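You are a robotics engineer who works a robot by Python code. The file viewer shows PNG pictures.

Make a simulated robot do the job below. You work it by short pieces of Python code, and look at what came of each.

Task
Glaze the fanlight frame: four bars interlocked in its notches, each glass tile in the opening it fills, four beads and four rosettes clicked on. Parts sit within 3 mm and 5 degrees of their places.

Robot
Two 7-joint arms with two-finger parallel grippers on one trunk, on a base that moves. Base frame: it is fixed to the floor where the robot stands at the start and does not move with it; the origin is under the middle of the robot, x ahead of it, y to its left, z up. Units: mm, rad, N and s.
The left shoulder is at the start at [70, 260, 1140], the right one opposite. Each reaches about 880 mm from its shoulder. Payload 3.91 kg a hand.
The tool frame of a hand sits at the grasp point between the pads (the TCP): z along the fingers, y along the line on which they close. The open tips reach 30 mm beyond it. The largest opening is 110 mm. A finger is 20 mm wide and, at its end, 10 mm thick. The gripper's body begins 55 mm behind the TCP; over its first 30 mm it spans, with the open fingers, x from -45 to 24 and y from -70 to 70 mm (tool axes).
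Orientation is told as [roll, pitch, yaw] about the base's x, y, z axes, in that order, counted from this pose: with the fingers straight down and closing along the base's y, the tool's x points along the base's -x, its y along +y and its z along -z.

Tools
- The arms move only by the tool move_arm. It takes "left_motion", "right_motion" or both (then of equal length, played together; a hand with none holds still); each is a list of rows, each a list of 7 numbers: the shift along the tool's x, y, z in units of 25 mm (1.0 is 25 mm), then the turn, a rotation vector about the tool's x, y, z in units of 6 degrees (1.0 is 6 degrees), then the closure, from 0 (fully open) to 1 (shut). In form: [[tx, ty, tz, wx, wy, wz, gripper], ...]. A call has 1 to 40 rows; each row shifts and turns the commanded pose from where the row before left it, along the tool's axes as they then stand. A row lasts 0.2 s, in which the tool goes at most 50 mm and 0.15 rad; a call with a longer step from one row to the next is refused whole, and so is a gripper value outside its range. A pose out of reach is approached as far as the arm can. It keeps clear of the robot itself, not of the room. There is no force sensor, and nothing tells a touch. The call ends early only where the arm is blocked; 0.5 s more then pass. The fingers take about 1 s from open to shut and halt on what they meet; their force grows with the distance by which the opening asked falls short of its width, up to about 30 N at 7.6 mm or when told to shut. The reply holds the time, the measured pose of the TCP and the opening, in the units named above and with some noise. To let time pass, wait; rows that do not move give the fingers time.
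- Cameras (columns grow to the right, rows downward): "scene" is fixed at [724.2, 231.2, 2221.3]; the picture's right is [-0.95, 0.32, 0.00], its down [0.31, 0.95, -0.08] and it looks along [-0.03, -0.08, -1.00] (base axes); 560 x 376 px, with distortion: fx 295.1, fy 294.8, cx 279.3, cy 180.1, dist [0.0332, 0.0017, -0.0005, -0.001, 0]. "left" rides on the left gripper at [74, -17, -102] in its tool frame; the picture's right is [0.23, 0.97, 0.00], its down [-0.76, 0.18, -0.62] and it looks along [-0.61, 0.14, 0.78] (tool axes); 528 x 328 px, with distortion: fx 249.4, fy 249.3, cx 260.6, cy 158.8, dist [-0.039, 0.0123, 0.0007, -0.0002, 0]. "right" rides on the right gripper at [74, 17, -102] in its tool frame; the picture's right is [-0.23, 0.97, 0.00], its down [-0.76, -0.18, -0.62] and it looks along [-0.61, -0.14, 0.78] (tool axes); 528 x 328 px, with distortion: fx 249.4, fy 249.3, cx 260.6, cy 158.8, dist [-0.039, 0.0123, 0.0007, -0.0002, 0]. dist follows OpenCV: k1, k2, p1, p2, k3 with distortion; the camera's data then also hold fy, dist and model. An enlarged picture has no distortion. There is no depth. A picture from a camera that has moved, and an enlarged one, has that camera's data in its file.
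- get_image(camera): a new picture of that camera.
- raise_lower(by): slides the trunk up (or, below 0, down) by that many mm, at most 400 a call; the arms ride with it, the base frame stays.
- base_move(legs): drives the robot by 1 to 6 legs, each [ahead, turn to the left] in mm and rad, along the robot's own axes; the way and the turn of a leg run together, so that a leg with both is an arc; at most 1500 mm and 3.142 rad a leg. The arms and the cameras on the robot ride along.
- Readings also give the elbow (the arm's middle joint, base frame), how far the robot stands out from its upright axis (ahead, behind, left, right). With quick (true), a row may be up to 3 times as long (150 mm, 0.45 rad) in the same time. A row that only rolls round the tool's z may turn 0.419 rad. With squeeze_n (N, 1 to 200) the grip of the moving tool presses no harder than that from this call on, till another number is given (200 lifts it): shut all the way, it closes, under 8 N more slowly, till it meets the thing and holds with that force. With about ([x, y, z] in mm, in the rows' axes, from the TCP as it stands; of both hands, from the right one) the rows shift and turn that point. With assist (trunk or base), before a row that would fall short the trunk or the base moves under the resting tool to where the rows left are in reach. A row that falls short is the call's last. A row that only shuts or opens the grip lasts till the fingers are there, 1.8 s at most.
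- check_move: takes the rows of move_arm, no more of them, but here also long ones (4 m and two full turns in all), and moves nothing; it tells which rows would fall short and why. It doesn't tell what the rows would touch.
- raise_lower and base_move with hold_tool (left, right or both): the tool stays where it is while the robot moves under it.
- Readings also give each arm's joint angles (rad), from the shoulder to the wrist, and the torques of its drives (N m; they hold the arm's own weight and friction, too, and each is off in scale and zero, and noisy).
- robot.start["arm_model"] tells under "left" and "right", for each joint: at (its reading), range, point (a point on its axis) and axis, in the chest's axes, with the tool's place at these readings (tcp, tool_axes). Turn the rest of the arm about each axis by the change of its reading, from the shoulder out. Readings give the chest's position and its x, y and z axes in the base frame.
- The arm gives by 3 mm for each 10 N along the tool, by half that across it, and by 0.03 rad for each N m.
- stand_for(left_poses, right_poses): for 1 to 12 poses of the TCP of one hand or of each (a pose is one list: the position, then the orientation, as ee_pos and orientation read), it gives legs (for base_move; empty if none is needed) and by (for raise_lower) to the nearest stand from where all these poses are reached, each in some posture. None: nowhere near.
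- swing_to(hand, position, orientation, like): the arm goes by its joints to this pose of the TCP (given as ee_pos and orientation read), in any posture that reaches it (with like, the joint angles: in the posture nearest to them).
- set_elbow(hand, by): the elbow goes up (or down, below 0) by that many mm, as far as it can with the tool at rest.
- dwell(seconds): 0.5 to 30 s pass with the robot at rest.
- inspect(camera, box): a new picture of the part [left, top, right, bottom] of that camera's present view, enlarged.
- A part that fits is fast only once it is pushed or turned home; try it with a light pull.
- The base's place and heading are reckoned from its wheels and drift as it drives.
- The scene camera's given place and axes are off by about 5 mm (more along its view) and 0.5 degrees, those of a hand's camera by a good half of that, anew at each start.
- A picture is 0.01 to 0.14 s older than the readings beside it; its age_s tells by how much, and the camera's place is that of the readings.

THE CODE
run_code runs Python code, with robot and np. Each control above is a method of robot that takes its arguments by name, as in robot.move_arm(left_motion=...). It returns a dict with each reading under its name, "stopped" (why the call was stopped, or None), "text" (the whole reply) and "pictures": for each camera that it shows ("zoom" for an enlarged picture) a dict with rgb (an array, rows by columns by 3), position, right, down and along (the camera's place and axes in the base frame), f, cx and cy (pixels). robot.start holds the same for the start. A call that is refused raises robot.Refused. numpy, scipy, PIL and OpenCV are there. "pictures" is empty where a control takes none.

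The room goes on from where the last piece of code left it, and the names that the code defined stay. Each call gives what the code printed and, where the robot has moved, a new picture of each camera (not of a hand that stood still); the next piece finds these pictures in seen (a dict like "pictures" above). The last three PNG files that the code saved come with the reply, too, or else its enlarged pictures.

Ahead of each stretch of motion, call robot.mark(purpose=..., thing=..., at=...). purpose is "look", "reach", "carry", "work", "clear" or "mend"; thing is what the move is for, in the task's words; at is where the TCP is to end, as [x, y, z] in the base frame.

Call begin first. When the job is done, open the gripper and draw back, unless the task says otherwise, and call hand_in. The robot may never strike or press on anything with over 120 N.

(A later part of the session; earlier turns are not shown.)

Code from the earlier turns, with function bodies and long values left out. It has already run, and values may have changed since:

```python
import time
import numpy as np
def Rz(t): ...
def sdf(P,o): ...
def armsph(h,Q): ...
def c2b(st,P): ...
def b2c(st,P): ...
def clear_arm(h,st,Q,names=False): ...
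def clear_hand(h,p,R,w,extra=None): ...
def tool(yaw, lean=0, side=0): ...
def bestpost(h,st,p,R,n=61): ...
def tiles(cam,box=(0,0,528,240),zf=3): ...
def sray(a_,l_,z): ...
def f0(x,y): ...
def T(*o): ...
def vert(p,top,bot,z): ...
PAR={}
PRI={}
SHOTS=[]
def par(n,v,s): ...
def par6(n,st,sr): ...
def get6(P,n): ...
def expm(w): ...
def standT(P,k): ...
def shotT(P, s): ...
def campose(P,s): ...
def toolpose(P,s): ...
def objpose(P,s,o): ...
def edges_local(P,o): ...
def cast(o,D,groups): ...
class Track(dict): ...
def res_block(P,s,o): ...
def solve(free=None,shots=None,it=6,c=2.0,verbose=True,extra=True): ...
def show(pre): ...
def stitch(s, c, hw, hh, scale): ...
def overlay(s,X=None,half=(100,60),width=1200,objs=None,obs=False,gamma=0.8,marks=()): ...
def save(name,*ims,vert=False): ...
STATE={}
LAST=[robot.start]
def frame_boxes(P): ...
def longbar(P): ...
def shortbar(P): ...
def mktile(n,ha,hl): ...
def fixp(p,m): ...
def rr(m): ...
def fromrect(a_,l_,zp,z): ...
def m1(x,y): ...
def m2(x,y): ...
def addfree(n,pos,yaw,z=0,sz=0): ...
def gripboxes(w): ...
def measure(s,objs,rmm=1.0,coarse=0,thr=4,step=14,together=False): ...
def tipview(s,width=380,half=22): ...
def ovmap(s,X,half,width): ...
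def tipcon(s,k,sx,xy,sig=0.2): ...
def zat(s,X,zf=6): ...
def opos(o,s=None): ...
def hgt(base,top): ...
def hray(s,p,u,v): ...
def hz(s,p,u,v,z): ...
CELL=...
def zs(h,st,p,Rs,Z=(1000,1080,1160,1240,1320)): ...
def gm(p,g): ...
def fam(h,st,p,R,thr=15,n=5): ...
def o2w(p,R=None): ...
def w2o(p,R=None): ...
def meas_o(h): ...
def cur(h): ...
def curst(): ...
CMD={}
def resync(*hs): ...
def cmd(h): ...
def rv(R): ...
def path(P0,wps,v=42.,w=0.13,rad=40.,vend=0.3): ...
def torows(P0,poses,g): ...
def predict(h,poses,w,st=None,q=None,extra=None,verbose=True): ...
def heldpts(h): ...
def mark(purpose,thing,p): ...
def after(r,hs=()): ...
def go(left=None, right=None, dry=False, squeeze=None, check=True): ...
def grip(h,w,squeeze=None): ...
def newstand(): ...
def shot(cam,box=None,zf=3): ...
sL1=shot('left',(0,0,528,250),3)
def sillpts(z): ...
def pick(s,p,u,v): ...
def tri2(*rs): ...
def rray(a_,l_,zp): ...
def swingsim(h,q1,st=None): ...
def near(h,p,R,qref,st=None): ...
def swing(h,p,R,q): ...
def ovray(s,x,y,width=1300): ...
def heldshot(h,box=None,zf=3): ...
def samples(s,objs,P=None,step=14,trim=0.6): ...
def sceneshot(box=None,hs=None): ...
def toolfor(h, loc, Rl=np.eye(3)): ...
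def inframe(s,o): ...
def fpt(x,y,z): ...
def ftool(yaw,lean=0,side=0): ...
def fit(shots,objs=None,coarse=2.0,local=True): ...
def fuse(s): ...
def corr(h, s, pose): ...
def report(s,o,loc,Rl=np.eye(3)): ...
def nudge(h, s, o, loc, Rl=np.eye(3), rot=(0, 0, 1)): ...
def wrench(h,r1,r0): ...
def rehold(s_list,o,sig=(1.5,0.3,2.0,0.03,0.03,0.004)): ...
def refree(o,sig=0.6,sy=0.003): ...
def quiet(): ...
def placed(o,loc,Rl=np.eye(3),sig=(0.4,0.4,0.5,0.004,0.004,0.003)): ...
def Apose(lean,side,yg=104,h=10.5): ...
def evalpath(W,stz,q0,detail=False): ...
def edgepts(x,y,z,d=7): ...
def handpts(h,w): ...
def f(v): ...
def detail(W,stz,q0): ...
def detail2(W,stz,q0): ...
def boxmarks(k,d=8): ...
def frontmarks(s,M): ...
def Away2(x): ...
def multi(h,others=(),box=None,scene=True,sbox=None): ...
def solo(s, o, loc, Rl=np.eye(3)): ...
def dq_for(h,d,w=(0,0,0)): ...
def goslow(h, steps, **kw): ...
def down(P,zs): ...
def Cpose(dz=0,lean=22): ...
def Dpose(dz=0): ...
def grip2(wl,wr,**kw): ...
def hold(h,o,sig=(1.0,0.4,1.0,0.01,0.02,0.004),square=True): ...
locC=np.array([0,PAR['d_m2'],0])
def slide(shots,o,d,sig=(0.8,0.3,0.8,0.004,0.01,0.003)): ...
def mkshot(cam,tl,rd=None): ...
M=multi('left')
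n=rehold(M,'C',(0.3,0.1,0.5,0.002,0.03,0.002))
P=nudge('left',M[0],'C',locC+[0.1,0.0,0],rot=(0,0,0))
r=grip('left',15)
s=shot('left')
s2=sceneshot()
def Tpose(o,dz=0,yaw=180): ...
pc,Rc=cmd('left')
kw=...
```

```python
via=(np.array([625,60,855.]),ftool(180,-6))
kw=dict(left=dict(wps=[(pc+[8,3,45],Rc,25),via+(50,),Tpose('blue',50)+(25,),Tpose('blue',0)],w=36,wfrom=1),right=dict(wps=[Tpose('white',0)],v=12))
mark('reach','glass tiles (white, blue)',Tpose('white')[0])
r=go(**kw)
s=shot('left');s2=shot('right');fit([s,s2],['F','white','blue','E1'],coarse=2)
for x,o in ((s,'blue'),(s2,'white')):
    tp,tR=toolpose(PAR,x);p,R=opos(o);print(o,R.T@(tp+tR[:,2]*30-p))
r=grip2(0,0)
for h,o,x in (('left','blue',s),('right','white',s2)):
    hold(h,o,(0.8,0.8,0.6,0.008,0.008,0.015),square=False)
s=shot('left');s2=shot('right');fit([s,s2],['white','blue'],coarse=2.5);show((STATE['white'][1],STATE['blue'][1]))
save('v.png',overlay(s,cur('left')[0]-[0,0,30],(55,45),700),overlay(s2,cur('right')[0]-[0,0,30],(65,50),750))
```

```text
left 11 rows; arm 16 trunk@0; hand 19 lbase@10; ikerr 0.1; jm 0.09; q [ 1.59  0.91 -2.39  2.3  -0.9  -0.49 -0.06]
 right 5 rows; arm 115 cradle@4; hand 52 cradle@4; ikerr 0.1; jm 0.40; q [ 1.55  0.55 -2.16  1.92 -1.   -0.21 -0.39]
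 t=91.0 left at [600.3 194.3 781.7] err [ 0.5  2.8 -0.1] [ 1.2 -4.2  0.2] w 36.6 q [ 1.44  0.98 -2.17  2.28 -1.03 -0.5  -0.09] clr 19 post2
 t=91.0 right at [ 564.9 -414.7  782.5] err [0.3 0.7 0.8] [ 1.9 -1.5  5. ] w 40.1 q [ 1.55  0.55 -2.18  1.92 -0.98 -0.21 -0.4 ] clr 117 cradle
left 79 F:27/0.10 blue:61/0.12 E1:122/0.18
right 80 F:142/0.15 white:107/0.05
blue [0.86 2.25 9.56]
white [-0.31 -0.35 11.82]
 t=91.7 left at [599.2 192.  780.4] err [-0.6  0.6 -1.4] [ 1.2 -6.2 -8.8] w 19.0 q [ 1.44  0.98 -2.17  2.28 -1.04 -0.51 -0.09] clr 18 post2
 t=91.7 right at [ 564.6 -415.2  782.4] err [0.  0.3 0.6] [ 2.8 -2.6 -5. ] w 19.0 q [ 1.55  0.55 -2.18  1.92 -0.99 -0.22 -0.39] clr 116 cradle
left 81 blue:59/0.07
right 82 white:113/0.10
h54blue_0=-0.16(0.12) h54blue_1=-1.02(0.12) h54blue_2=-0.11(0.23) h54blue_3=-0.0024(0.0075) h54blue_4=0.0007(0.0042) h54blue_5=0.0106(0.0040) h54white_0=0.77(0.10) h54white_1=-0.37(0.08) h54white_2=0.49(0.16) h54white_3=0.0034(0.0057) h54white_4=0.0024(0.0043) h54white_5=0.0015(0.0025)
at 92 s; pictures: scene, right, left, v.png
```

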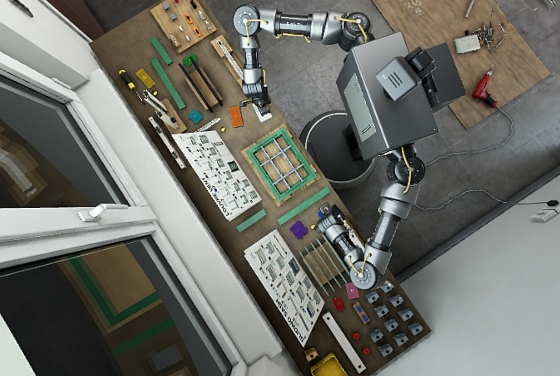

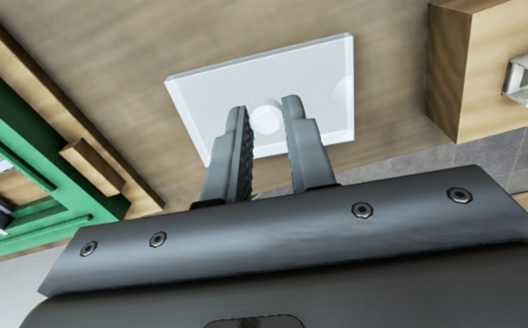

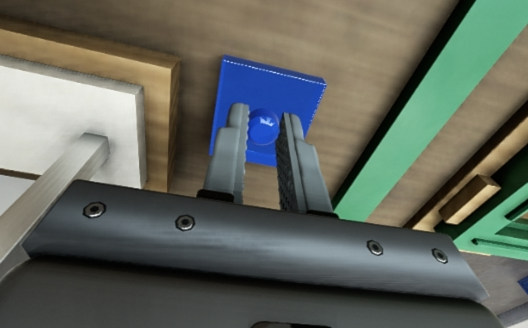

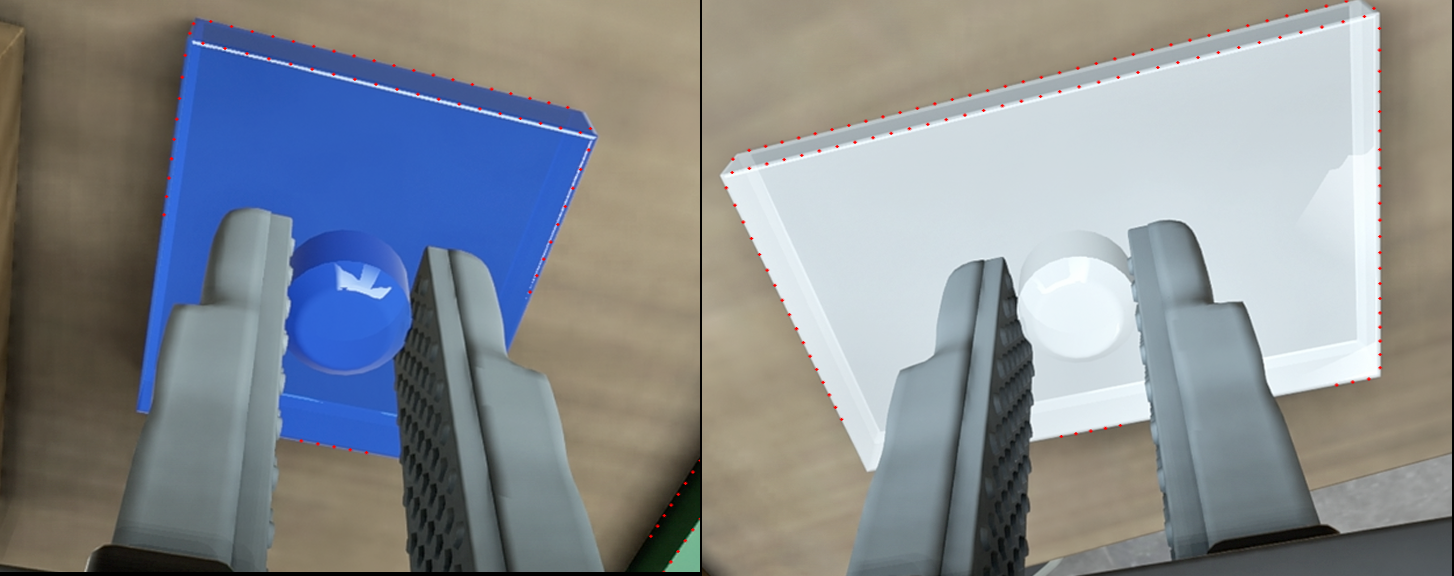

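```python
OPEN=dict(red=(22,30),blue=(33,30),teal=(26,30),yellow=(22,52),white=(33,52),orange=(26,52),green=(22,36),purple=(33,36),pink=(26,36))
def cell(o): return np.array([CELL[o][0]+0.2,CELL[o][1]+0.05,0.])
def margin(s,o):
    t,R=inframe(s,o);ha,hl=PAR['t_%sa'%o],PAR['t_%sl'%o];X=np.array([[i*ha,j*hl,0] for i in(1,-1) for j in(1,-1)])@R.T+t-cell(o)
    return np.array(OPEN[o])-abs(X[:,:2]).max(0),X[:,2]
def look(h,o,re=None,coarse=1.5):
    s=shot(h)
    if re: rehold([s],o,re)
    objs=[k for k in s['state'] if k in('F',o) or s['state'][k][0]=='in']
    fr=lambda k:k.startswith(('sh','h','st','in')) or '.' in k or k in('t_%sa'%o,'t_%sl'%o)
    measure(s,objs,0.9,coarse);solve(free=fr,shots=SHOTS[-14:]+SHOTS[:1],verbose=False,extra=False) if False else solve(free=fr,verbose=False,it=3)
    m=measure(s,objs,0.7);solve(free=fr,verbose=False,it=3)
    print(' shot',s['id'],' '.join(x for x in m.split() if x.startswith(('F:',o))));return s
def tstate(h,o,re=None):
    s=look(h,o,re);report(s,o,cell(o));m,z=margin(s,o);print('  margin',m,'corners z',z);return s,m,z
pW,RW=toolfor('right',cell('white')+[0,0,12]);p0,R0_=cmd('right');pl,Rl_=cmd('left')
mark('carry','white tile',toolfor('right',cell('white')+[0,0,-12])[0])
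r=go(right=dict(wps=[(p0+[0,0,62],R0_,30),(pW+[0,0,22],RW,20),(pW,RW)],tail=(-4,-7,-7)),left=dict(wps=[(pl+[0,0,50],Rl_,25),(pl+[25,-45,62],Rl_)],v=20))
t0=time.time();s,m,z=tstate('right','white');print(time.time()-t0);show('t_white')
save('v.png',overlay(s,None,width=1100))
```

```text
left 7 rows; arm 21 post2@0; hand 24 lbase@0; ikerr 0.1; jm 0.13; q [ 1.62  0.85 -2.12  2.34 -1.17 -0.32  0.15]
 right 14 rows; arm 25 trunk@12; hand 42 cradle@0; ikerr 0.0; jm 0.21; q [ 1.55 -0.19 -2.03  1.52 -1.12  0.   -0.11]
 t=94.7 left at [624.6 146.5 841.5] err [-0.2  0.1 -2.3] [-0.8 -6.2 -8.8] w 19.0 q [ 1.6   0.85 -2.1   2.35 -1.18 -0.34  0.14] clr 85 post2
 t=94.7 right at [ 637.5 -129.5  815.4] err [ 0.6 -1.1 -0.2] [-3.6 -0.3 -4.2] w 19.0 q [ 1.54 -0.19 -2.01  1.52 -1.14 -0.02 -0.12] clr 26 trunk
 shot 83 F:565/0.08 white:113/0.13
white off [ 0.39 -0.75  4.28] rot mrad [-5.   3.6 -4.6]
  margin [ 0.28 -0.04] corners z [3.91 4.42 4.14 4.65]
20.748109817504883
t_whitea=32.09(0.05) t_whitel=51.15(0.05)
at 95 s; pictures: scene, right, left, v.png
```

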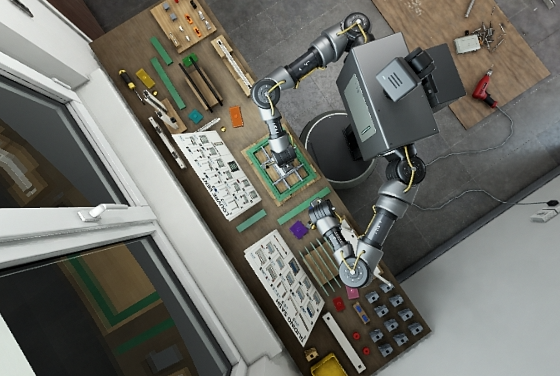

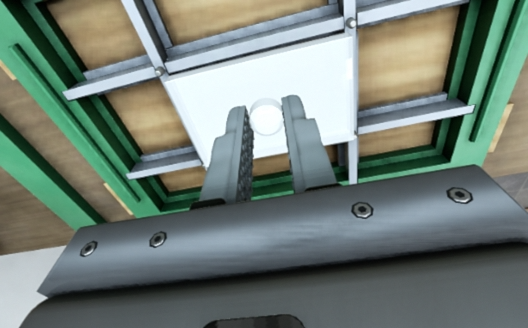

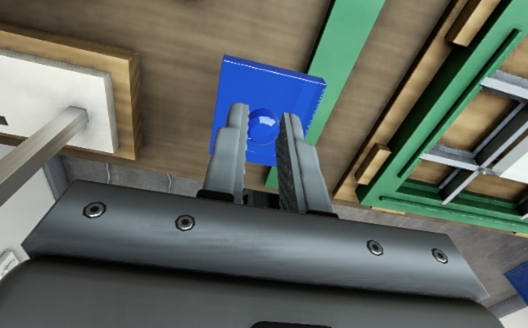

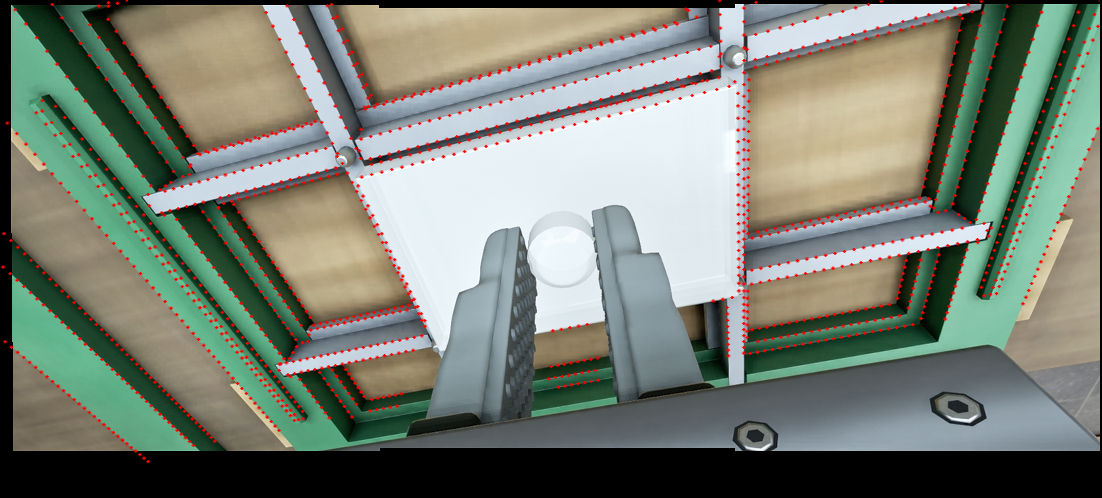

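```python
lib9=r'''
def look(h,o,re=None,coarse=1.5,extra=()):
    s=shot(h)
    if re: rehold([s],o,re)
    objs=[k for k in s['state'] if k in('F',o)+tuple(extra) or s['state'][k][0]=='in']
    key=s['state'][o][1];sh=[x for x in SHOTS if o in x['state'] and x['state'][o][1]==key and x['cam']!='scene'][-4:]
    pre=tuple('sh%d_'%x['id'] for x in sh)+(key,);fr=lambda k:k.startswith(pre)
    measure(s,objs,0.9,coarse);solve(free=fr,shots=sh,verbose=False,extra=False)
    m=measure(s,objs,0.7);solve(free=fr,shots=sh,verbose=False,extra=False)
    print(' shot',s['id'],' '.join(x for x in m.split() if x.startswith(('F:',o))),end=' ');return s
def tstate(h,o,re=None):
    s=look(h,o,re);report(s,o,cell(o));m,z=margin(s,o);print('   margin',m,'corners z',z);return s,m,z
def tnudge(h,s,o,gain):
    t,R=inframe(s,o);c=cell(o);loc=np.r_[t[:2]+gain*(c[:2]-t[:2]),0];return nudge(h,s,o,loc,rot=(0,0,gain))
def insert_tile(h,o,s,m,z):
    for n in range(3):
        if m.min()>0.3: break
        P=tnudge(h,s,o,0.8);z0=inframe(s,o)[0][2];zl=1.2+z0-z.min();r=goslow(h,down(P,[max(zl,0.5*(z0+zl)),zl,zl]));s,m,z=tstate(h,o)
    P=tnudge(h,s,o,0.6);z0=inframe(s,o)[0][2];r=goslow(h,down(P,list(np.linspace(z0-0.7,-3.8,4))));s,m,z=tstate(h,o,(0.3,0.2,0.4,0.02,0.02,0.004))
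    if z.max()>-1.5 or m.min()<-0.45: print('NOT IN');return False
    P=tnudge(h,s,o,0.6);r=goslow(h,down(P,[-7,-10.5,-12.8]));s,m,z=tstate(h,o,(0.3,0.2,0.4,0.02,0.02,0.004))
    return inframe(s,o)[0][2]<-10.3
'''
open('lib9.py','w').write(lib9);exec(lib9)
mark('work','white tile',toolfor('right',cell('white')+[0,0,-12])[0])
print(insert_tile('right','white',s,m,z));quiet()
```

```text
t=95.4 right at [ 636.5 -127.   813.2] err [-0.2  0.7  0.3] [-3.6 -2.4  2.1] w 19.0 q [ 1.53 -0.19 -2.01  1.52 -1.14 -0.02 -0.12] clr 26 trunk
 shot 84 F:538/0.08 white:113/0.08 white off [-0.84  0.49  1.41] rot mrad [-5.3  5.3  4.3]
   margin [-0.15  0.23] corners z [0.97 1.51 1.31 1.85]
 t=96.1 right at [ 637.5 -127.8  811.9] err [ 0.2  0.3 -1.2] [-5.6 -2.3  5.5] w 19.0 q [ 1.53 -0.19 -2.01  1.51 -1.14 -0.02 -0.13] clr 26 trunk
 shot 85 F:538/0.07 white:113/0.08 white off [0.57 0.22 1.65] rot mrad [-5.5  6.1  4.2]
   margin [0.12 0.5 ] corners z [1.17 1.73 1.56 2.12]
 t=96.9 right at [ 637.  -127.6  813.1] err [ 0.2  0.7 -0. ] [-5.7 -3.3 -0.1] w 19.0 q [ 1.53 -0.19 -2.01  1.52 -1.14 -0.02 -0.12] clr 26 trunk
 shot 86 F:549/0.08 white:113/0.09 white off [-0.22  0.23  1.99] rot mrad [-6.3  7.4 -4.1]
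   margin [0.48 0.49] corners z [1.44 2.08 1.91 2.55]
 t=98.1 right at [ 639.  -128.8  806.7] err [ 2.  -0.3 -0.6] [-5.7 -3.3 -2.6] w 19.0 q [ 1.52 -0.19 -2.02  1.5  -1.13 -0.02 -0.13] clr 25 trunk
 shot 87 F:500/0.07 white:79/0.02 white off [ 0.2  -0.64 -4.14] rot mrad [-6.   6.  -3.7]
   margin [0.53 0.09] corners z [-4.64 -4.03 -4.26 -3.65]
 t=99.0 right at [ 637.8 -128.3  799.9] err [ 0.9 -0.2  1.2] [-1.6 -1.4 -5.8] w 19.0 q [ 1.51 -0.19 -2.03  1.49 -1.12 -0.03 -0.14] clr 25 trunk
 shot 88 F:451/0.08 white:76/0.05 white off [  0.4    0.34 -10.48] rot mrad [ 2.1  4.4 -3.2]
   margin [0.35 0.41] corners z [-10.51 -10.73 -10.23 -10.45]
True
at 99 s; pictures: scene, right
```

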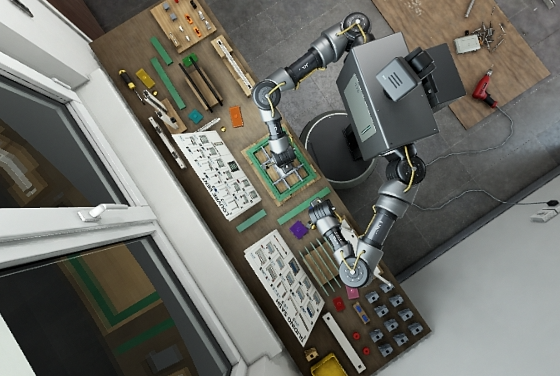

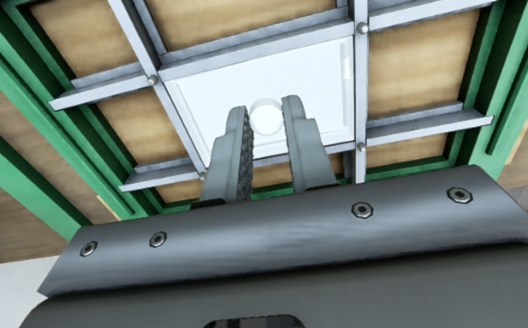

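```python
def release_tile(h,o,s):
    t,R=inframe(s,o);r=grip(h,28);placed(o,[t[0],t[1],-11.6],Rz(rv(R)[2]),sig=(0.6,0.6,1,0.01,0.01,0.01))
def insert_tile(h,o,s,m,z):
    for n in range(3):
        if m.min()>0.25: break
        P=tnudge(h,s,o,0.5);z0=inframe(s,o)[0][2];zl=1.2+z0-z.min();r=goslow(h,down(P,[max(zl,0.5*(z0+zl)),zl]));s,m,z=tstate(h,o)
    P=tnudge(h,s,o,0.3);z0=inframe(s,o)[0][2];r=goslow(h,down(P,list(np.linspace(z0-1.5,-3.8,3))));s,m,z=tstate(h,o,(0.3,0.2,0.4,0.02,0.02,0.004))
    if z.max()>-1.5 or m.min()<-0.45: print('NOT IN');return False
    P=tnudge(h,s,o,0.4);r=goslow(h,down(P,[-7.5,-11,-12.8]));s,m,z=tstate(h,o,(0.3,0.2,0.4,0.02,0.02,0.004))
    return inframe(s,o)[0][2]<-10
def grasp_tile(h,o):
    s=shot(h);fit([s],['F',o],coarse=2);tp,tR=toolpose(PAR,s);p,R=opos(o);d=R.T@(tp+tR[:,2]*30-p);print(o,'tips',d)
    assert abs(d[:2]).max()<4.5 and d[2]<13.5
    r=grip(h,0);hold(h,o,(0.8,0.8,0.6,0.008,0.008,0.015),square=False);s=look(h,o,coarse=2.5);print();return s
release_tile('right','white',SHOTS[-1])
pc,Rc=cmd('right');pT,RT=toolfor('left',cell('blue')+[0,0,12])
mark('carry','blue tile',toolfor('left',cell('blue')+[0,0,-12])[0])
r=go(right=dict(wps=[(pc+[0,0,55],Rc,25),Tpose('orange',70)+(35,),Tpose('orange',0)],w=36,wfrom=1,vend=0.2),left=dict(wps=[(pT+[0,0,22],RT,20),(pT,RT)],pre=3,tail=(-4,-7,-7)))
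s,m,z=tstate('left','blue');report(s,'white',cell('white'))
save('v.png',overlay(s,None,width=1100))
```

```text
t=99.8 right at [ 638.  -128.2  797.8] err [ 1.2 -0.1 -0.9] [ 0.4 -1.4  2.2] w 28.2 q [ 1.5  -0.19 -2.03  1.49 -1.12 -0.03 -0.15] clr 25 trunk
 left 13 rows; arm 87 post2@0; hand 76 lbase@0; ikerr 0.0; jm 0.17; q [ 1.52  0.3  -2.01  2.   -1.17 -0.23  0.36]
 right 13 rows; arm 26 trunk@0; hand 16 plates@12; ikerr 0.0; jm 0.21; q [ 1.52  0.41 -2.14  1.32 -0.99  0.09 -0.52]
 t=102.8 left at [638.3 -39.6 810.5] err [ 0.4  1.3 -2.5] [-3.3 -2.7 -6.7] w 19.0 q [ 1.53  0.3  -2.03  2.   -1.16 -0.23  0.37] clr 92 trunk
 t=102.8 right at [ 693.  -465.1  780.6] err [ 1.3 -0.3 -1.1] [-2.5 -1.4  0.9] w 36.5 q [ 1.53  0.41 -2.14  1.33 -1.    0.09 -0.52] clr 64 plates
 shot 89 F:321/0.09 blue:59/0.04 blue off [-0.52  0.35  3.52] rot mrad [-4.1 -1.8 -5.6]
   margin [0.57 0.84] corners z [3.46 3.69 3.34 3.57]
white off [  0.4    0.34 -11.6 ] rot mrad [ 0.   0.  -3.2]
at 103 s; pictures: scene, right, left, v.png
```

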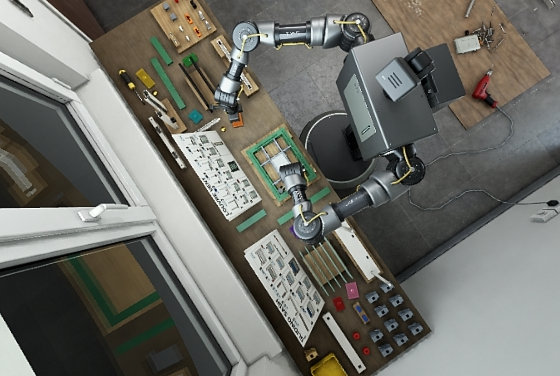

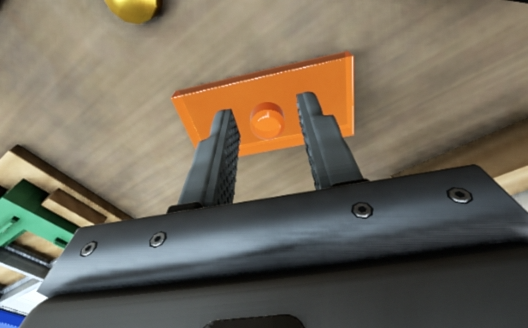

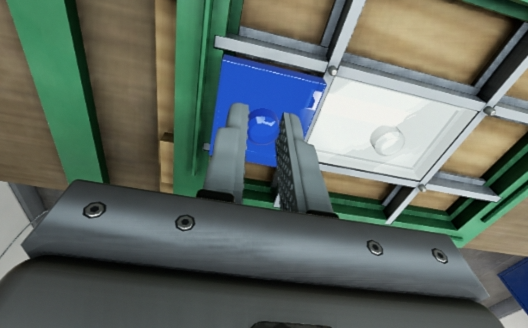

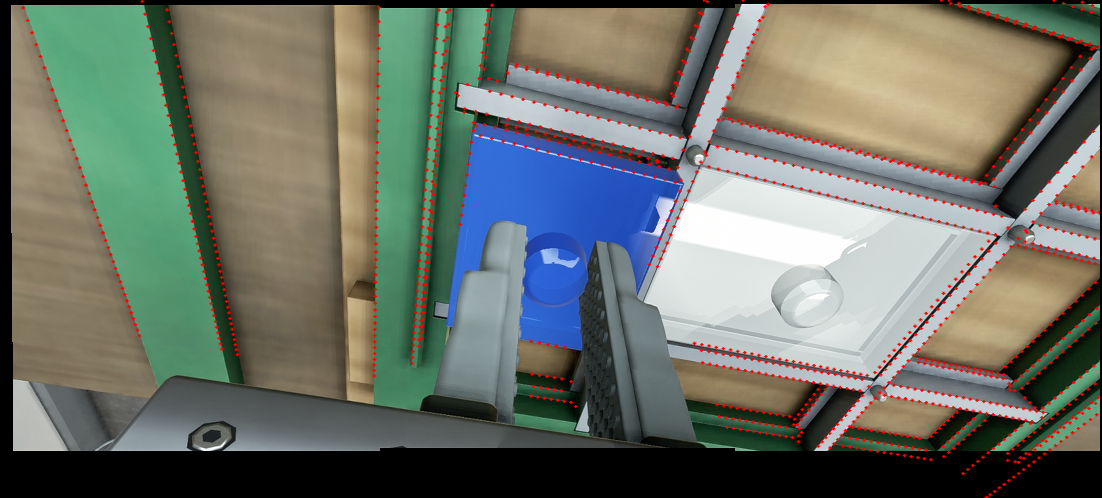

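```python
solve(verbose=False,it=3);show(('t_','zt','b_bh','b_fh'))
for o in OPEN: par('t_%sa'%o,OPEN[o][0]-0.95,0.15);par('t_%sl'%o,OPEN[o][1]-0.95,0.15)
solve(verbose=False,it=2);report(s,'blue',cell('blue'));m,z=margin(s,'blue');print(m,z)
mark('work','blue tile',toolfor('left',cell('blue')+[0,0,-12])[0])
ok=insert_tile('left','blue',s,m,z);print(ok)
if ok: release_tile('left','blue',SHOTS[-1]); mark('reach','orange tile',cmd('right')[0]); grasp_tile('right','orange')
quiet()
```

```text
zt=741.72(0.34) b_bh=15.60(0.04) b_fh=3.57(0.04) t_h=9.82(0.07) t_reda=20.86(0.17) t_redl=28.55(0.17) t_bluea=31.82(0.06) t_bluel=28.67(0.05) t_teala=25.01(0.18) t_teall=29.09(0.19) t_yellowa=20.45(1.86) t_yellowl=50.99(0.20) t_whitea=32.06(0.05) t_whitel=51.15(0.05) t_orangea=24.84(0.09) t_orangel=50.96(0.08) t_greena=20.94(0.39) t_greenl=35.66(1.86) t_purplea=31.51(0.08) t_purplel=34.73(0.16) t_pinka=24.98(0.11) t_pinkl=35.05(0.12)
blue off [-0.81  0.32  3.07] rot mrad [-3.2 -2.8 -5.3]
[0.16 0.78] [3.07 3.25 2.89 3.07]
 t=103.5 left at [637.2 -40.8 809.3] err [-1.3  0.2 -2. ] [-3.3 -2.7 -7.4] w 19.0 q [ 1.53  0.3  -2.03  2.   -1.16 -0.24  0.36] clr 92 trunk
 shot 90 F:333/0.09 blue:59/0.04 blue off [-0.68  0.42  1.39] rot mrad [-3.4 -2.2 -4.8]
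   margin [0.31 0.69] corners z [1.36 1.56 1.22 1.42]
 t=104.3 left at [639.1 -39.9 804.3] err [ 0.5  1.3 -1.8] [-3.3 -2.7 -8.8] w 19.0 q [ 1.52  0.3  -2.03  1.99 -1.15 -0.25  0.35] clr 92 trunk
 shot 91 F:275/0.07 blue:59/0.05 blue off [-0.54  0.56 -4.09] rot mrad [-5.8 -5.  -5. ]
   margin [0.45 0.55] corners z [-4.1  -3.76 -4.42 -4.08]
 t=105.3 left at [637.7 -40.2 799.1] err [-1.2  1.3  1.7] [-2.3 -3.7 -5.8] w 19.0 q [ 1.5   0.3  -2.04  1.97 -1.15 -0.25  0.34] clr 91 trunk
 shot 92 F:238/0.05 blue:40/0.03 blue off [ -0.52   0.19 -10.16] rot mrad [-7.   1.6 -2.8]
   margin [0.53 0.98] corners z [-10.41 -10.01 -10.31  -9.91]
True
 t=106.0 left at [637.5 -40.4 798.9] err [-1.3  1.   1.5] [-4.3 -1.7 -5.8] w 28.0 q [ 1.5   0.3  -2.04  1.97 -1.15 -0.25  0.34] clr 91 trunk
right 93 F:21/0.04 orange:100/0.06
orange tips [ 0.98 -0.2  10.96]
 t=106.8 right at [ 692.2 -464.9  781.9] err [ 0.4 -0.1  0.2] [-2.5 -1.4  0.9] w 19.0 q [ 1.53  0.41 -2.14  1.33 -1.    0.09 -0.51] clr 66 plates
 shot 94 F:23/0.06 orange:103/0.05
at 107 s; pictures: scene, right, left
```

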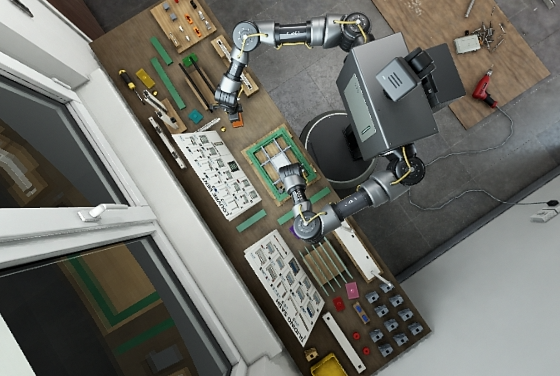

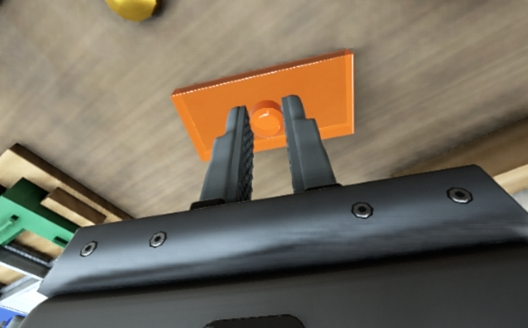

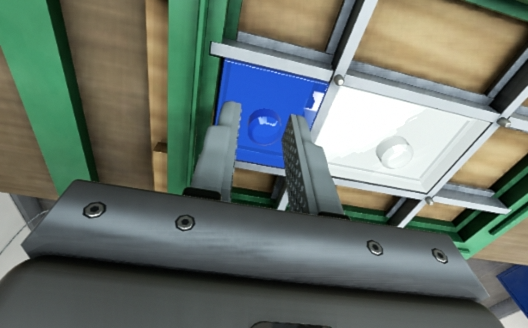

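```python
pc,Rc=cmd('left');p0,R0_=cmd('right');pT,RT=toolfor('right',cell('orange')+[0,0,12])
mark('carry','orange tile',toolfor('right',cell('orange')+[0,0,-12])[0])
r=go(left=dict(wps=[(pc+[0,0,55],Rc,25),Tpose('purple',70)+(35,),Tpose('purple',0)],w=36,wfrom=1,vend=0.2),right=dict(wps=[(p0+[0,0,62],R0_,30),(pT+[0,0,22],RT,20),(pT,RT)],pre=1,tail=(-4,-7,-7)))
s,m,z=tstate('right','orange');solve(free=lambda k:k.startswith(('in','sh','h')),verbose=False,it=3)
for o in ('white','blue'): report(s,o,cell(o));show(STATE[o][1])
save('v.png',overlay(s,None,width=1100))
```

```text
left 11 rows; arm 91 slats@10; hand 28 slats@10; ikerr 0.0; jm 0.27; q [ 1.53  0.85 -2.12  1.77 -1.   -0.14 -0.24]
 right 16 rows; arm 17 trunk@14; hand 16 plates@0; ikerr 0.0; jm 0.15; q [ 1.54 -0.26 -2.05  1.2  -1.12  0.13 -0.34]
 t=110.2 left at [754.4 181.5 781.3] err [ 1.1  0.9 -0.6] [ 1.2 -0.4 -9.5] w 36.0 q [ 1.52  0.86 -2.12  1.77 -1.   -0.14 -0.25] clr 90 slats
 t=110.2 right at [ 702.5 -130.6  815.2] err [-0.6 -1.2  0.1] [-0.1  3.4 -4.9] w 19.0 q [ 1.54 -0.26 -2.06  1.2  -1.11  0.14 -0.33] clr 17 trunk
 shot 95 F:790/0.08 orange:103/0.03 orange off [ 0.37 -0.31  6.35] rot mrad [ 1.9  2.  -6.9]
   margin [0.37 0.54] corners z [6.4  6.21 6.5  6.3 ]
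white off [  0.43   0.4  -10.44] rot mrad [-5.9 -4.1  1.1]
inwhite707_0=0.03(0.15) inwhite707_1=0.06(0.15) inwhite707_2=1.16(0.28) inwhite707_3=-0.0060(0.0045) inwhite707_4=-0.0041(0.0037) inwhite707_5=0.0043(0.0022)
blue off [ -0.52   0.22 -11.52] rot mrad [ 0.1 -0.2 -2.6]
inblue749_0=0.00(0.60) inblue749_1=0.03(0.50) inblue749_2=0.08(0.60) inblue749_3=0.0001(0.0099) inblue749_4=-0.0002(0.0089) inblue749_5=0.0002(0.0085)
at 110 s; pictures: scene, right, left, v.png
```

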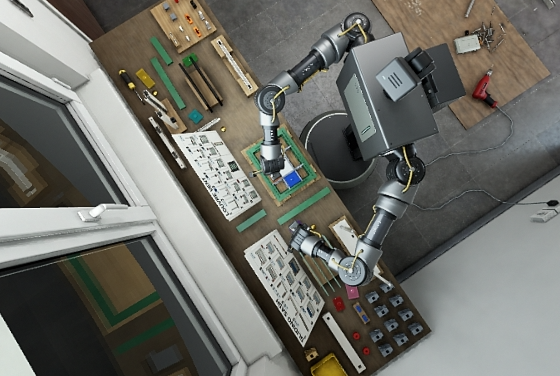

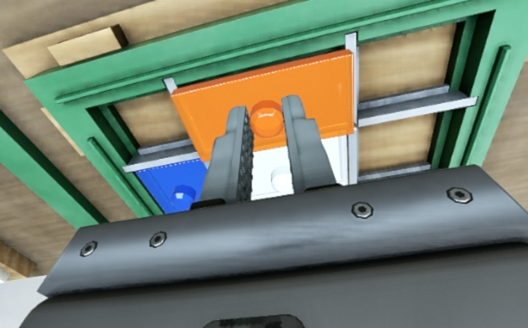

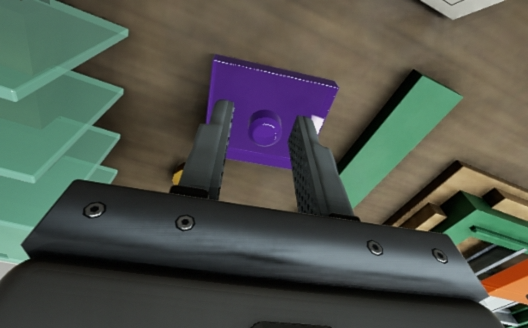

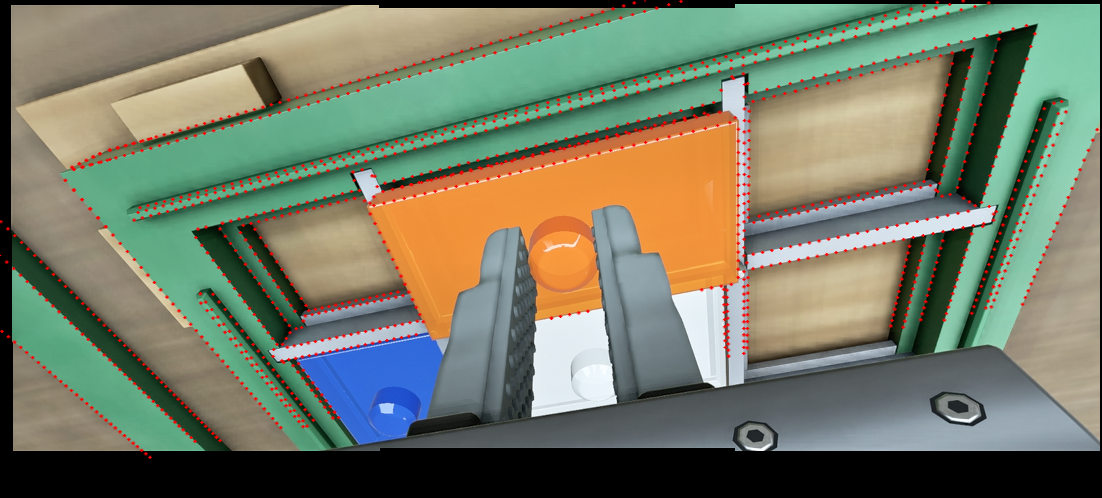

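```python
mark('work','orange tile',toolfor('right',cell('orange')+[0,0,-12])[0])
ok=insert_tile('right','orange',s,m*(0 if z.min()>4.6 else 1),z);print(ok)
if ok: release_tile('right','orange',SHOTS[-1]); mark('reach','purple tile',cmd('left')[0]); grasp_tile('left','purple')
quiet()
```

```text
t=110.9 right at [ 703.2 -129.3  810.3] err [ 0.2 -0.1  0.2] [-0.2  4.4 -0.3] w 19.0 q [ 1.53 -0.26 -2.07  1.19 -1.1   0.14 -0.34] clr 16 trunk
 shot 96 F:758/0.08 orange:103/0.02 orange off [ 0.03 -0.36  0.61] rot mrad [2.1 1.4 1.7]
   margin [0.97 0.61] corners z [0.68 0.46 0.75 0.53]
 t=111.8 right at [ 704.4 -129.9  805.4] err [ 1.4 -0.9 -0.3] [-0.2  4.4  0.2] w 19.0 q [ 1.52 -0.26 -2.07  1.18 -1.1   0.13 -0.35] clr 16 trunk
 shot 97 F:758/0.07 orange:70/0.02 orange off [ 0.29 -0.45 -3.54] rot mrad [ 2.2 -1.4  2. ]
   margin [0.7  0.53] corners z [-3.4  -3.62 -3.47 -3.69]
 t=112.6 right at [ 704.2 -129.1  799.8] err [ 1.4 -0.2  3.4] [-0.2  2.4 -1. ] w 19.0 q [ 1.51 -0.27 -2.08  1.16 -1.09  0.13 -0.36] clr 15 trunk
 shot 98 F:705/0.09 orange:36/0.04 orange off [ 0.75  0.77 -9.69] rot mrad [ 3.5 -4.2 -0.2]
   margin [0.33 0.24] corners z [-9.4  -9.76 -9.61 -9.98]
False
at 113 s; pictures: scene, right
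```

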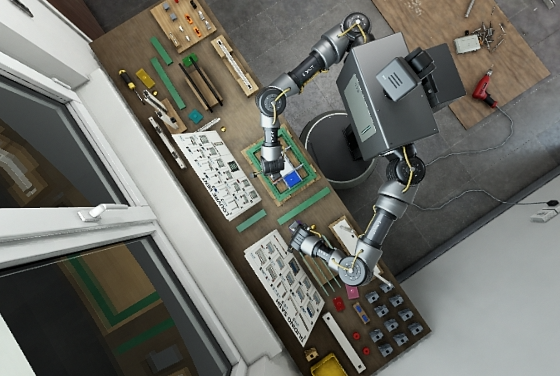

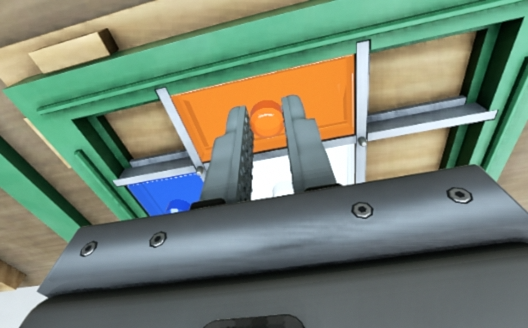

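```python
s=SHOTS[-1];print(wrench('right',LAST[0],SHOTS[96]['rd']))
X1=fpt(84,58,0);X2=fpt(84,-46,0);zat(s,X1);zat(s,X2)
for o in ('white','blue','orange','purple'): PRI[o+'.z']=(0,2)
solve(verbose=False,it=3);show(('white.z','blue.z','orange.z','purple.z','t_h','zt','F249.z','d_D'));report(s,'orange',cell('orange'))
save('v.png',overlay(s,X1,(16,14),700),overlay(s,X2,(16,14),700))
```

```text
(array([-4.1, -1.5,  7.8]), array([ 0.05, -0.73, -0.19]))
zt=741.23(0.34) d_D=11.8757(0.0138) d_Dn=15.8639(0.0419) t_h=9.39(0.07) blue.z=1.04(0.16) white.z=1.08(0.13) orange.z=0.99(0.15) purple.z=1.04(0.21) F249.z=27.7342(0.0196)
orange off [ 0.81  0.79 -9.31] rot mrad [ 3.7 -4.5 -0.1]
at 113 s; pictures: v.png
```

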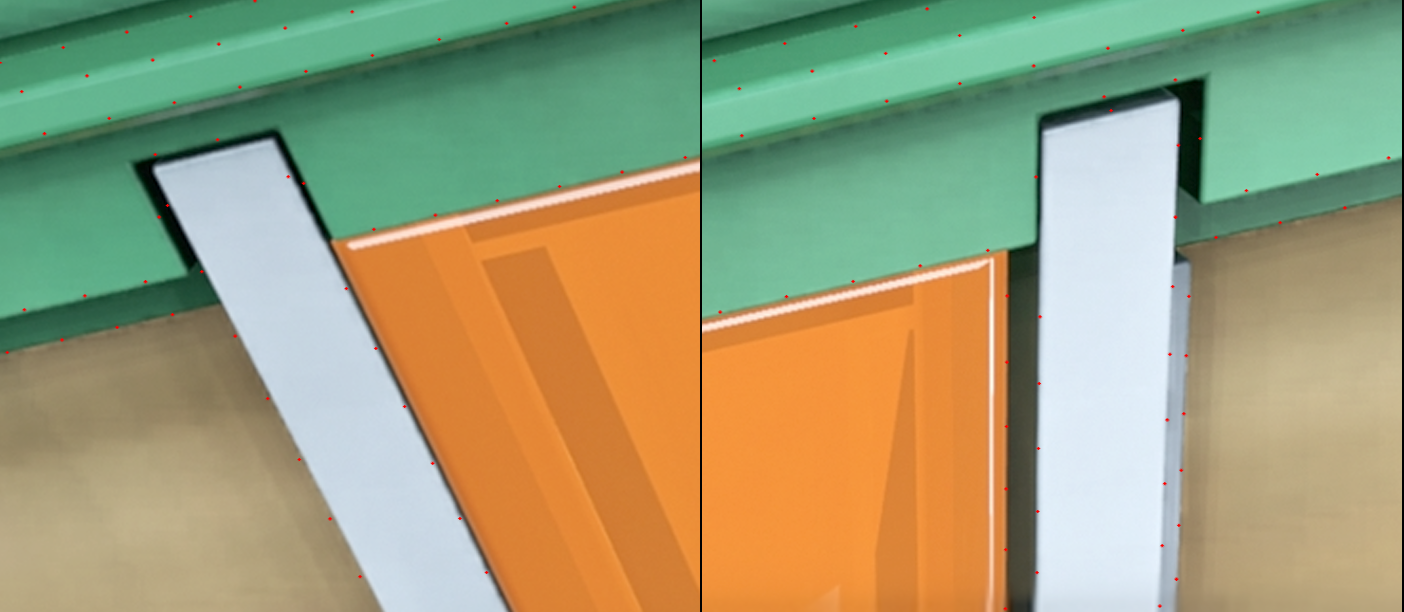

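```python
for o in ('red','teal','yellow','green','pink'): par(o+'.z',1.03,0.2)
for o in ('white','blue'): k=STATE[o];PAR[k[1]+'2']=2;PRI[k[1]+'2']=(2,0.7)
def release_tile(h,o,s):
    t,R=inframe(s,o);r=grip(h,28);placed(o,[t[0],t[1],-9.6],Rz(rv(R)[2]),sig=(0.6,0.6,0.7,0.01,0.01,0.01))
def insert_tile(h,o,s,m,z):
    if z.min()>5.5: m=m*0
    for n in range(3):
        if m.min()>0.25: break
        P=tnudge(h,s,o,0.5);z0=inframe(s,o)[0][2];zl=2.4+z0-z.min();r=goslow(h,down(P,[max(zl,0.5*(z0+zl)),zl]));s,m,z=tstate(h,o)
    P=tnudge(h,s,o,0.3);z0=inframe(s,o)[0][2];r=goslow(h,down(P,list(np.linspace(z0-1.5,-2.8,3))));s,m,z=tstate(h,o,(0.3,0.2,0.4,0.02,0.02,0.004))
    if z.max()>-0.5 or m.min()<-0.6: print('NOT IN');return False
    P=tnudge(h,s,o,0.4);r=goslow(h,down(P,[-6,-9,-10.8]));s,m,z=tstate(h,o,(0.3,0.2,0.4,0.02,0.02,0.004))
    return inframe(s,o)[0][2]<-8.5
def Tpose(o,dz=0,yaw=180):
    p,R=opos(o);return p+[0,0,PAR['t_h']+30.2+dz],R@tool(yaw)
release_tile('right','orange',s)
mark('reach','purple tile',cmd('left')[0]); grasp_tile('left','purple')
pc,Rc=cmd('right');p0,R0_=cmd('left');pT,RT=toolfor('left',cell('purple')+[0,0,12])
RW=(np.array([600,-455,900.]),ftool(165))
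mark('carry','purple tile',toolfor('left',cell('purple')+[0,0,-10])[0])
r=go(right=dict(wps=[(pc+[0,0,60],Rc,30),RW]),left=dict(wps=[(p0+[0,0,62],R0_,30),(pT+[0,0,25],RT,20),(pT,RT)],pre=1,tail=(-4,-7,-7)))
s,m,z=tstate('left','purple');quiet()
```

```text
t=113.2 right at [ 704.2 -127.3  798.4] err [1.3 1.5 2.1] [-0.2  2.4 -1. ] w 27.8 q [ 1.51 -0.27 -2.08  1.16 -1.09  0.13 -0.36] clr 15 trunk
left 99 F:32/0.04 purple:72/0.08
purple tips [0.47 1.35 8.9 ]
 t=114.0 left at [752.3 180.8 781.1] err [-0.9  0.1 -0.6] [-0.8 -0.8 -9.5] w 18.9 q [ 1.52  0.86 -2.12  1.77 -1.   -0.14 -0.25] clr 90 slats
 shot 100 F:33/0.02 purple:77/0.08 
 left 18 rows; arm 30 trunk@16; hand 28 slats@0; ikerr 0.0; jm 0.25; q [ 1.5  -0.15 -1.97  1.44 -1.18 -0.02  0.29]
 right 12 rows; arm 17 trunk@0; hand 78 cradle@11; ikerr 0.0; jm 0.14; q [ 1.77  0.64 -2.06  1.92 -1.18  0.03 -0.34]
 t=117.8 left at [ 637.9 -221.3  812.1] err [ 1.5  1.1 -0.6] [-7.7 -6.4 -8.2] w 18.9 q [ 1.52 -0.14 -1.97  1.47 -1.17 -0.03  0.3 ] clr 32 trunk
 t=117.8 right at [ 601.2 -455.1  900.9] err [ 1.2 -0.1  0.9] [-0.7  0.9 -3.1] w 28.2 q [ 1.79  0.64 -2.07  1.92 -1.17  0.04 -0.33] clr 136 trunk
 shot 101 F:308/0.09 purple:77/0.03 purple off [0.52 1.84 4.19] rot mrad [-5.  -2.6 -7.9]
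   margin [ 0.47 -0.98] corners z [4.1  4.45 3.94 4.28]
at 118 s; pictures: scene, right, left
```

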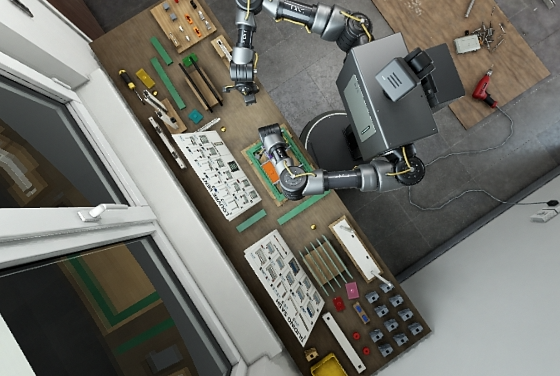

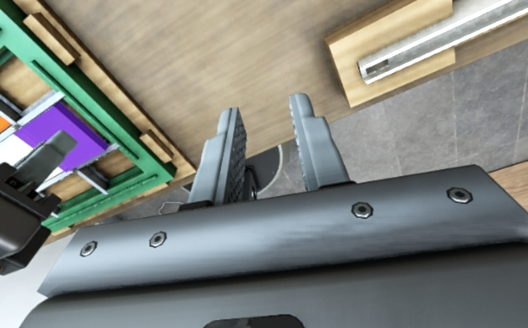

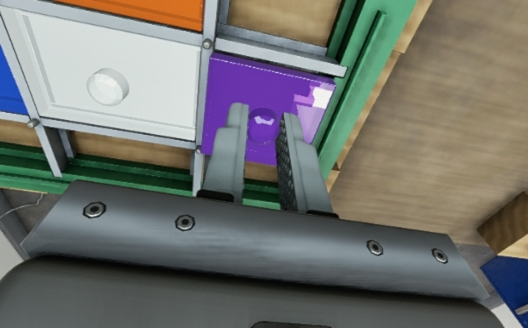

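```python
def tnudge(h,s,o,gain):
    t,R=inframe(s,o);d=cell(o)[:2]-t[:2];d=np.sign(d)*np.maximum(gain*abs(d),abs(d)-0.55);y=abs(rv(R)[2])
    return nudge(h,s,o,np.r_[t[:2]+d,0],rot=(0,0,0 if y<0.004 else max(gain,1-0.004/y)))
mark('work','purple tile',toolfor('left',cell('purple')+[0,0,-10])[0])
ok=insert_tile('left','purple',s,m,z);print(ok)
if ok:
    release_tile('left','purple',SHOTS[-1])
    p_,R_=cmd('left');CMD['left']=w2o(p_+[0.5,1.0,-0.8],expm(np.array([-3.5,-3,-7])*1e-3)@R_)
    pc,Rc=cmd('left')
    kw=dict(left=dict(wps=[(pc+[0,0,50],Rc,25),(np.array([715,170,890.]),tool(170),80),Tpose('pink',108)+(35,),Tpose('pink',0)],w=36,wfrom=1,vend=0.2))
    go(**kw,dry=True)
quiet()
```

```text
t=118.5 left at [ 635.8 -222.9  809.5] err [-0.3  0.8 -1.7] [-5.6 -1.4 -7.1] w 18.9 q [ 1.51 -0.15 -1.98  1.46 -1.17 -0.02  0.3 ] clr 31 trunk
 shot 102 F:303/0.08 purple:77/0.09 purple off [-1.26  0.33  1.7 ] rot mrad [-1.7  4.3 -2.2]
   margin [-0.08  0.71] corners z [1.5  1.62 1.78 1.9 ]
 t=119.1 left at [ 635.9 -223.3  811.4] err [-0.9  0.6 -0.7] [-5.6 -1.4 -7.1] w 18.9 q [ 1.51 -0.15 -1.97  1.45 -1.17 -0.02  0.3 ] clr 31 trunk
 shot 103 F:300/0.10 purple:76/0.15 purple off [-0.14 -0.03  3.13] rot mrad [-1.5  3.5 -2.6]
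   margin [1.03 0.99] corners z [2.97 3.07 3.19 3.29]
 t=119.9 left at [ 635.9 -222.8  805.1] err [-0.9  1.1 -1. ] [-5.6 -1.4 -7.1] w 18.9 q [ 1.5  -0.15 -1.98  1.44 -1.16 -0.03  0.29] clr 30 trunk
 shot 104 F:268/0.08 purple:79/0.05 purple off [-0.39  0.58 -2.15] rot mrad [-12.   -4.9  -1.5]
   margin [0.82 0.48] corners z [-2.42 -1.58 -2.73 -1.89]
 t=120.7 left at [ 637.4 -223.   798.4] err [0.4 1.1 0.9] [-2.6 -4.5 -8.1] w 18.9 q [ 1.49 -0.16 -1.99  1.43 -1.15 -0.03  0.28] clr 30 trunk
 shot 105 F:231/0.08 purple:53/0.09 purple off [ 0.31 -0.45 -8.29] rot mrad [-10.5  -2.7  -4.5]
   margin [0.79 0.52] corners z [-8.57 -7.83 -8.74 -8.01]
False
at 121 s; pictures: scene, left
```

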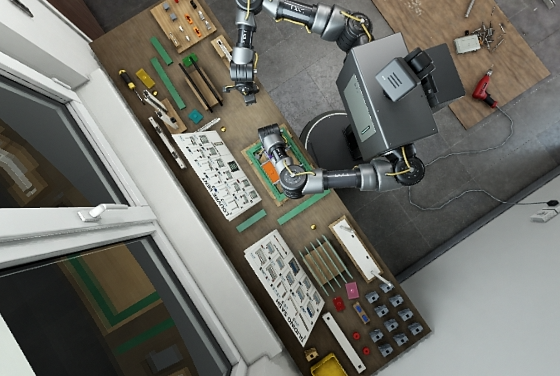

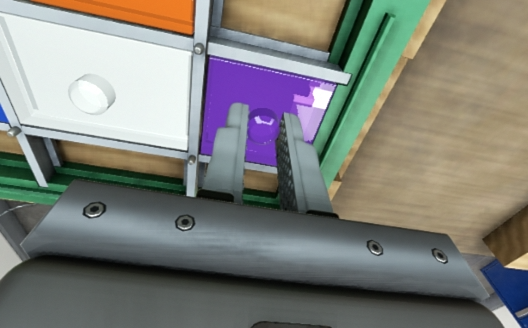

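```python
release_tile('left','purple',SHOTS[-1])
s=shot('left');X1=fpt(29,-52,0);X2=fpt(27,-124,0);zat(s,X1);zat(s,X2)
p_,R_=cmd('left');CMD['left']=w2o(p_+[0.3,1.0,-0.8],expm(np.array([-3.5,-3,-7])*1e-3)@R_)
pc,Rc=cmd('left')
kw=dict(left=dict(wps=[(pc+[0,0,50],Rc,25),(np.array([715,170,890.]),tool(170),80),Tpose('pink',108)+(35,),Tpose('pink',0)],w=36,wfrom=1,vend=0.2))
go(**kw,dry=True)
save('v.png',overlay(s,X1,(16,14),500,objs=[]),overlay(s,X2,(16,14),500,objs=[]))
```

```text
t=121.7 left at [ 636.9 -223.1  798. ] err [-0.2  1.   0.5] [-0.6 -2.5 -8.1] w 27.8 q [ 1.49 -0.16 -1.99  1.42 -1.16 -0.03  0.28] clr 29 trunk
 left 25 rows; arm 31 trunk@0; hand 17 slats@24; ikerr 0.1; jm 0.07; q [ 1.65  1.43 -2.39  1.24 -0.87  0.23 -1.8 ]
 check: every row is in reach
at 122 s; pictures: scene, left, v.png
```

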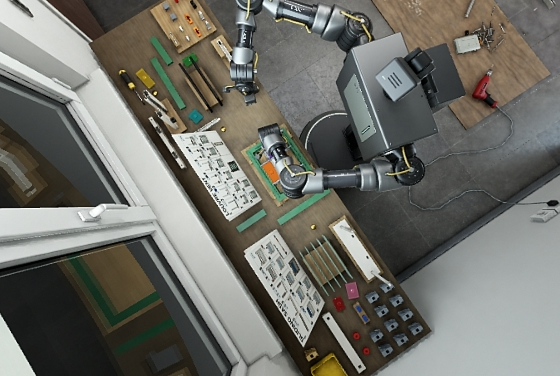

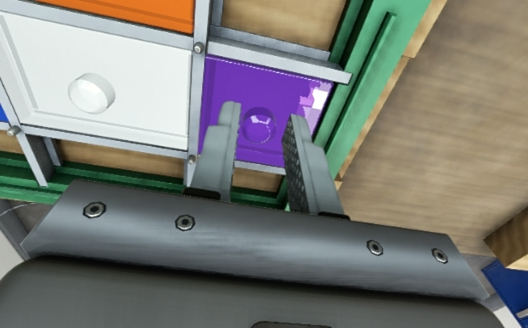

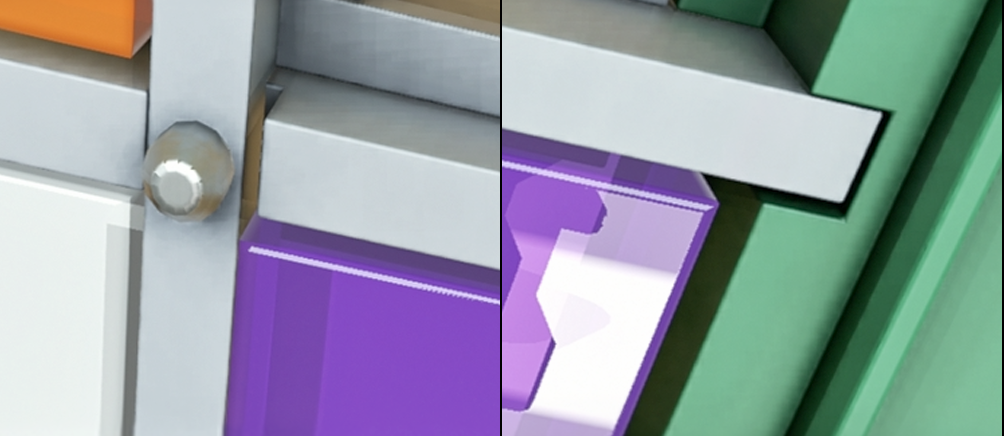

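```python
X_,e_=tri2(ovray(sL1,1262,36,1500),rray(*m1(576,661)));print(X_,e_)
assert X_[2]<832 and X_[1]<512
mark('reach','pink tile',Tpose('pink')[0])
r=go(**kw)
grasp_tile('left','pink')
p0,R0_=cmd('left');pT,RT=toolfor('left',cell('pink')+[0,0,12])
kw=dict(left=dict(wps=[(p0+[0,4,112],R0_,30),(np.array([722,190,893.]),tool(172),70),(pT+[0,0,30],RT,25),(pT,RT)],tail=(-4,-7,-7)))
go(**kw,dry=True);quiet()
```

```text
[742.12 494.39 822.22] [0.03 0.03]
 left 25 rows; arm 31 trunk@0; hand 17 slats@24; ikerr 0.1; jm 0.07; q [ 1.65  1.43 -2.39  1.24 -0.87  0.23 -1.8 ]
 t=127.1 left at [700.7 564.5 781.9] err [-3.8  0.7  0. ] [4.5 5.4 7.7] w 35.9 q [ 1.52  1.46 -2.2   1.24 -0.92  0.2  -1.83] clr 53 post1
left 107 pink:72/0.03
pink tips [-4.21 -1.17  9.85]
 t=127.9 left at [701.2 563.3 783.2] err [-3.3 -0.5  1.3] [ 5.   4.  -0.3] w 18.8 q [ 1.52  1.46 -2.2   1.25 -0.92  0.19 -1.83] clr 53 post1
 shot 108 pink:75/0.03 
 left 27 rows; arm 57 post1@0; hand 21 slats@0; ikerr 398.0; jm 0.07; q [-1.06  2.47  0.78  2.23 -0.56  0.    0.12]
 check: every row is in reach
at 128 s; pictures: scene, left
```

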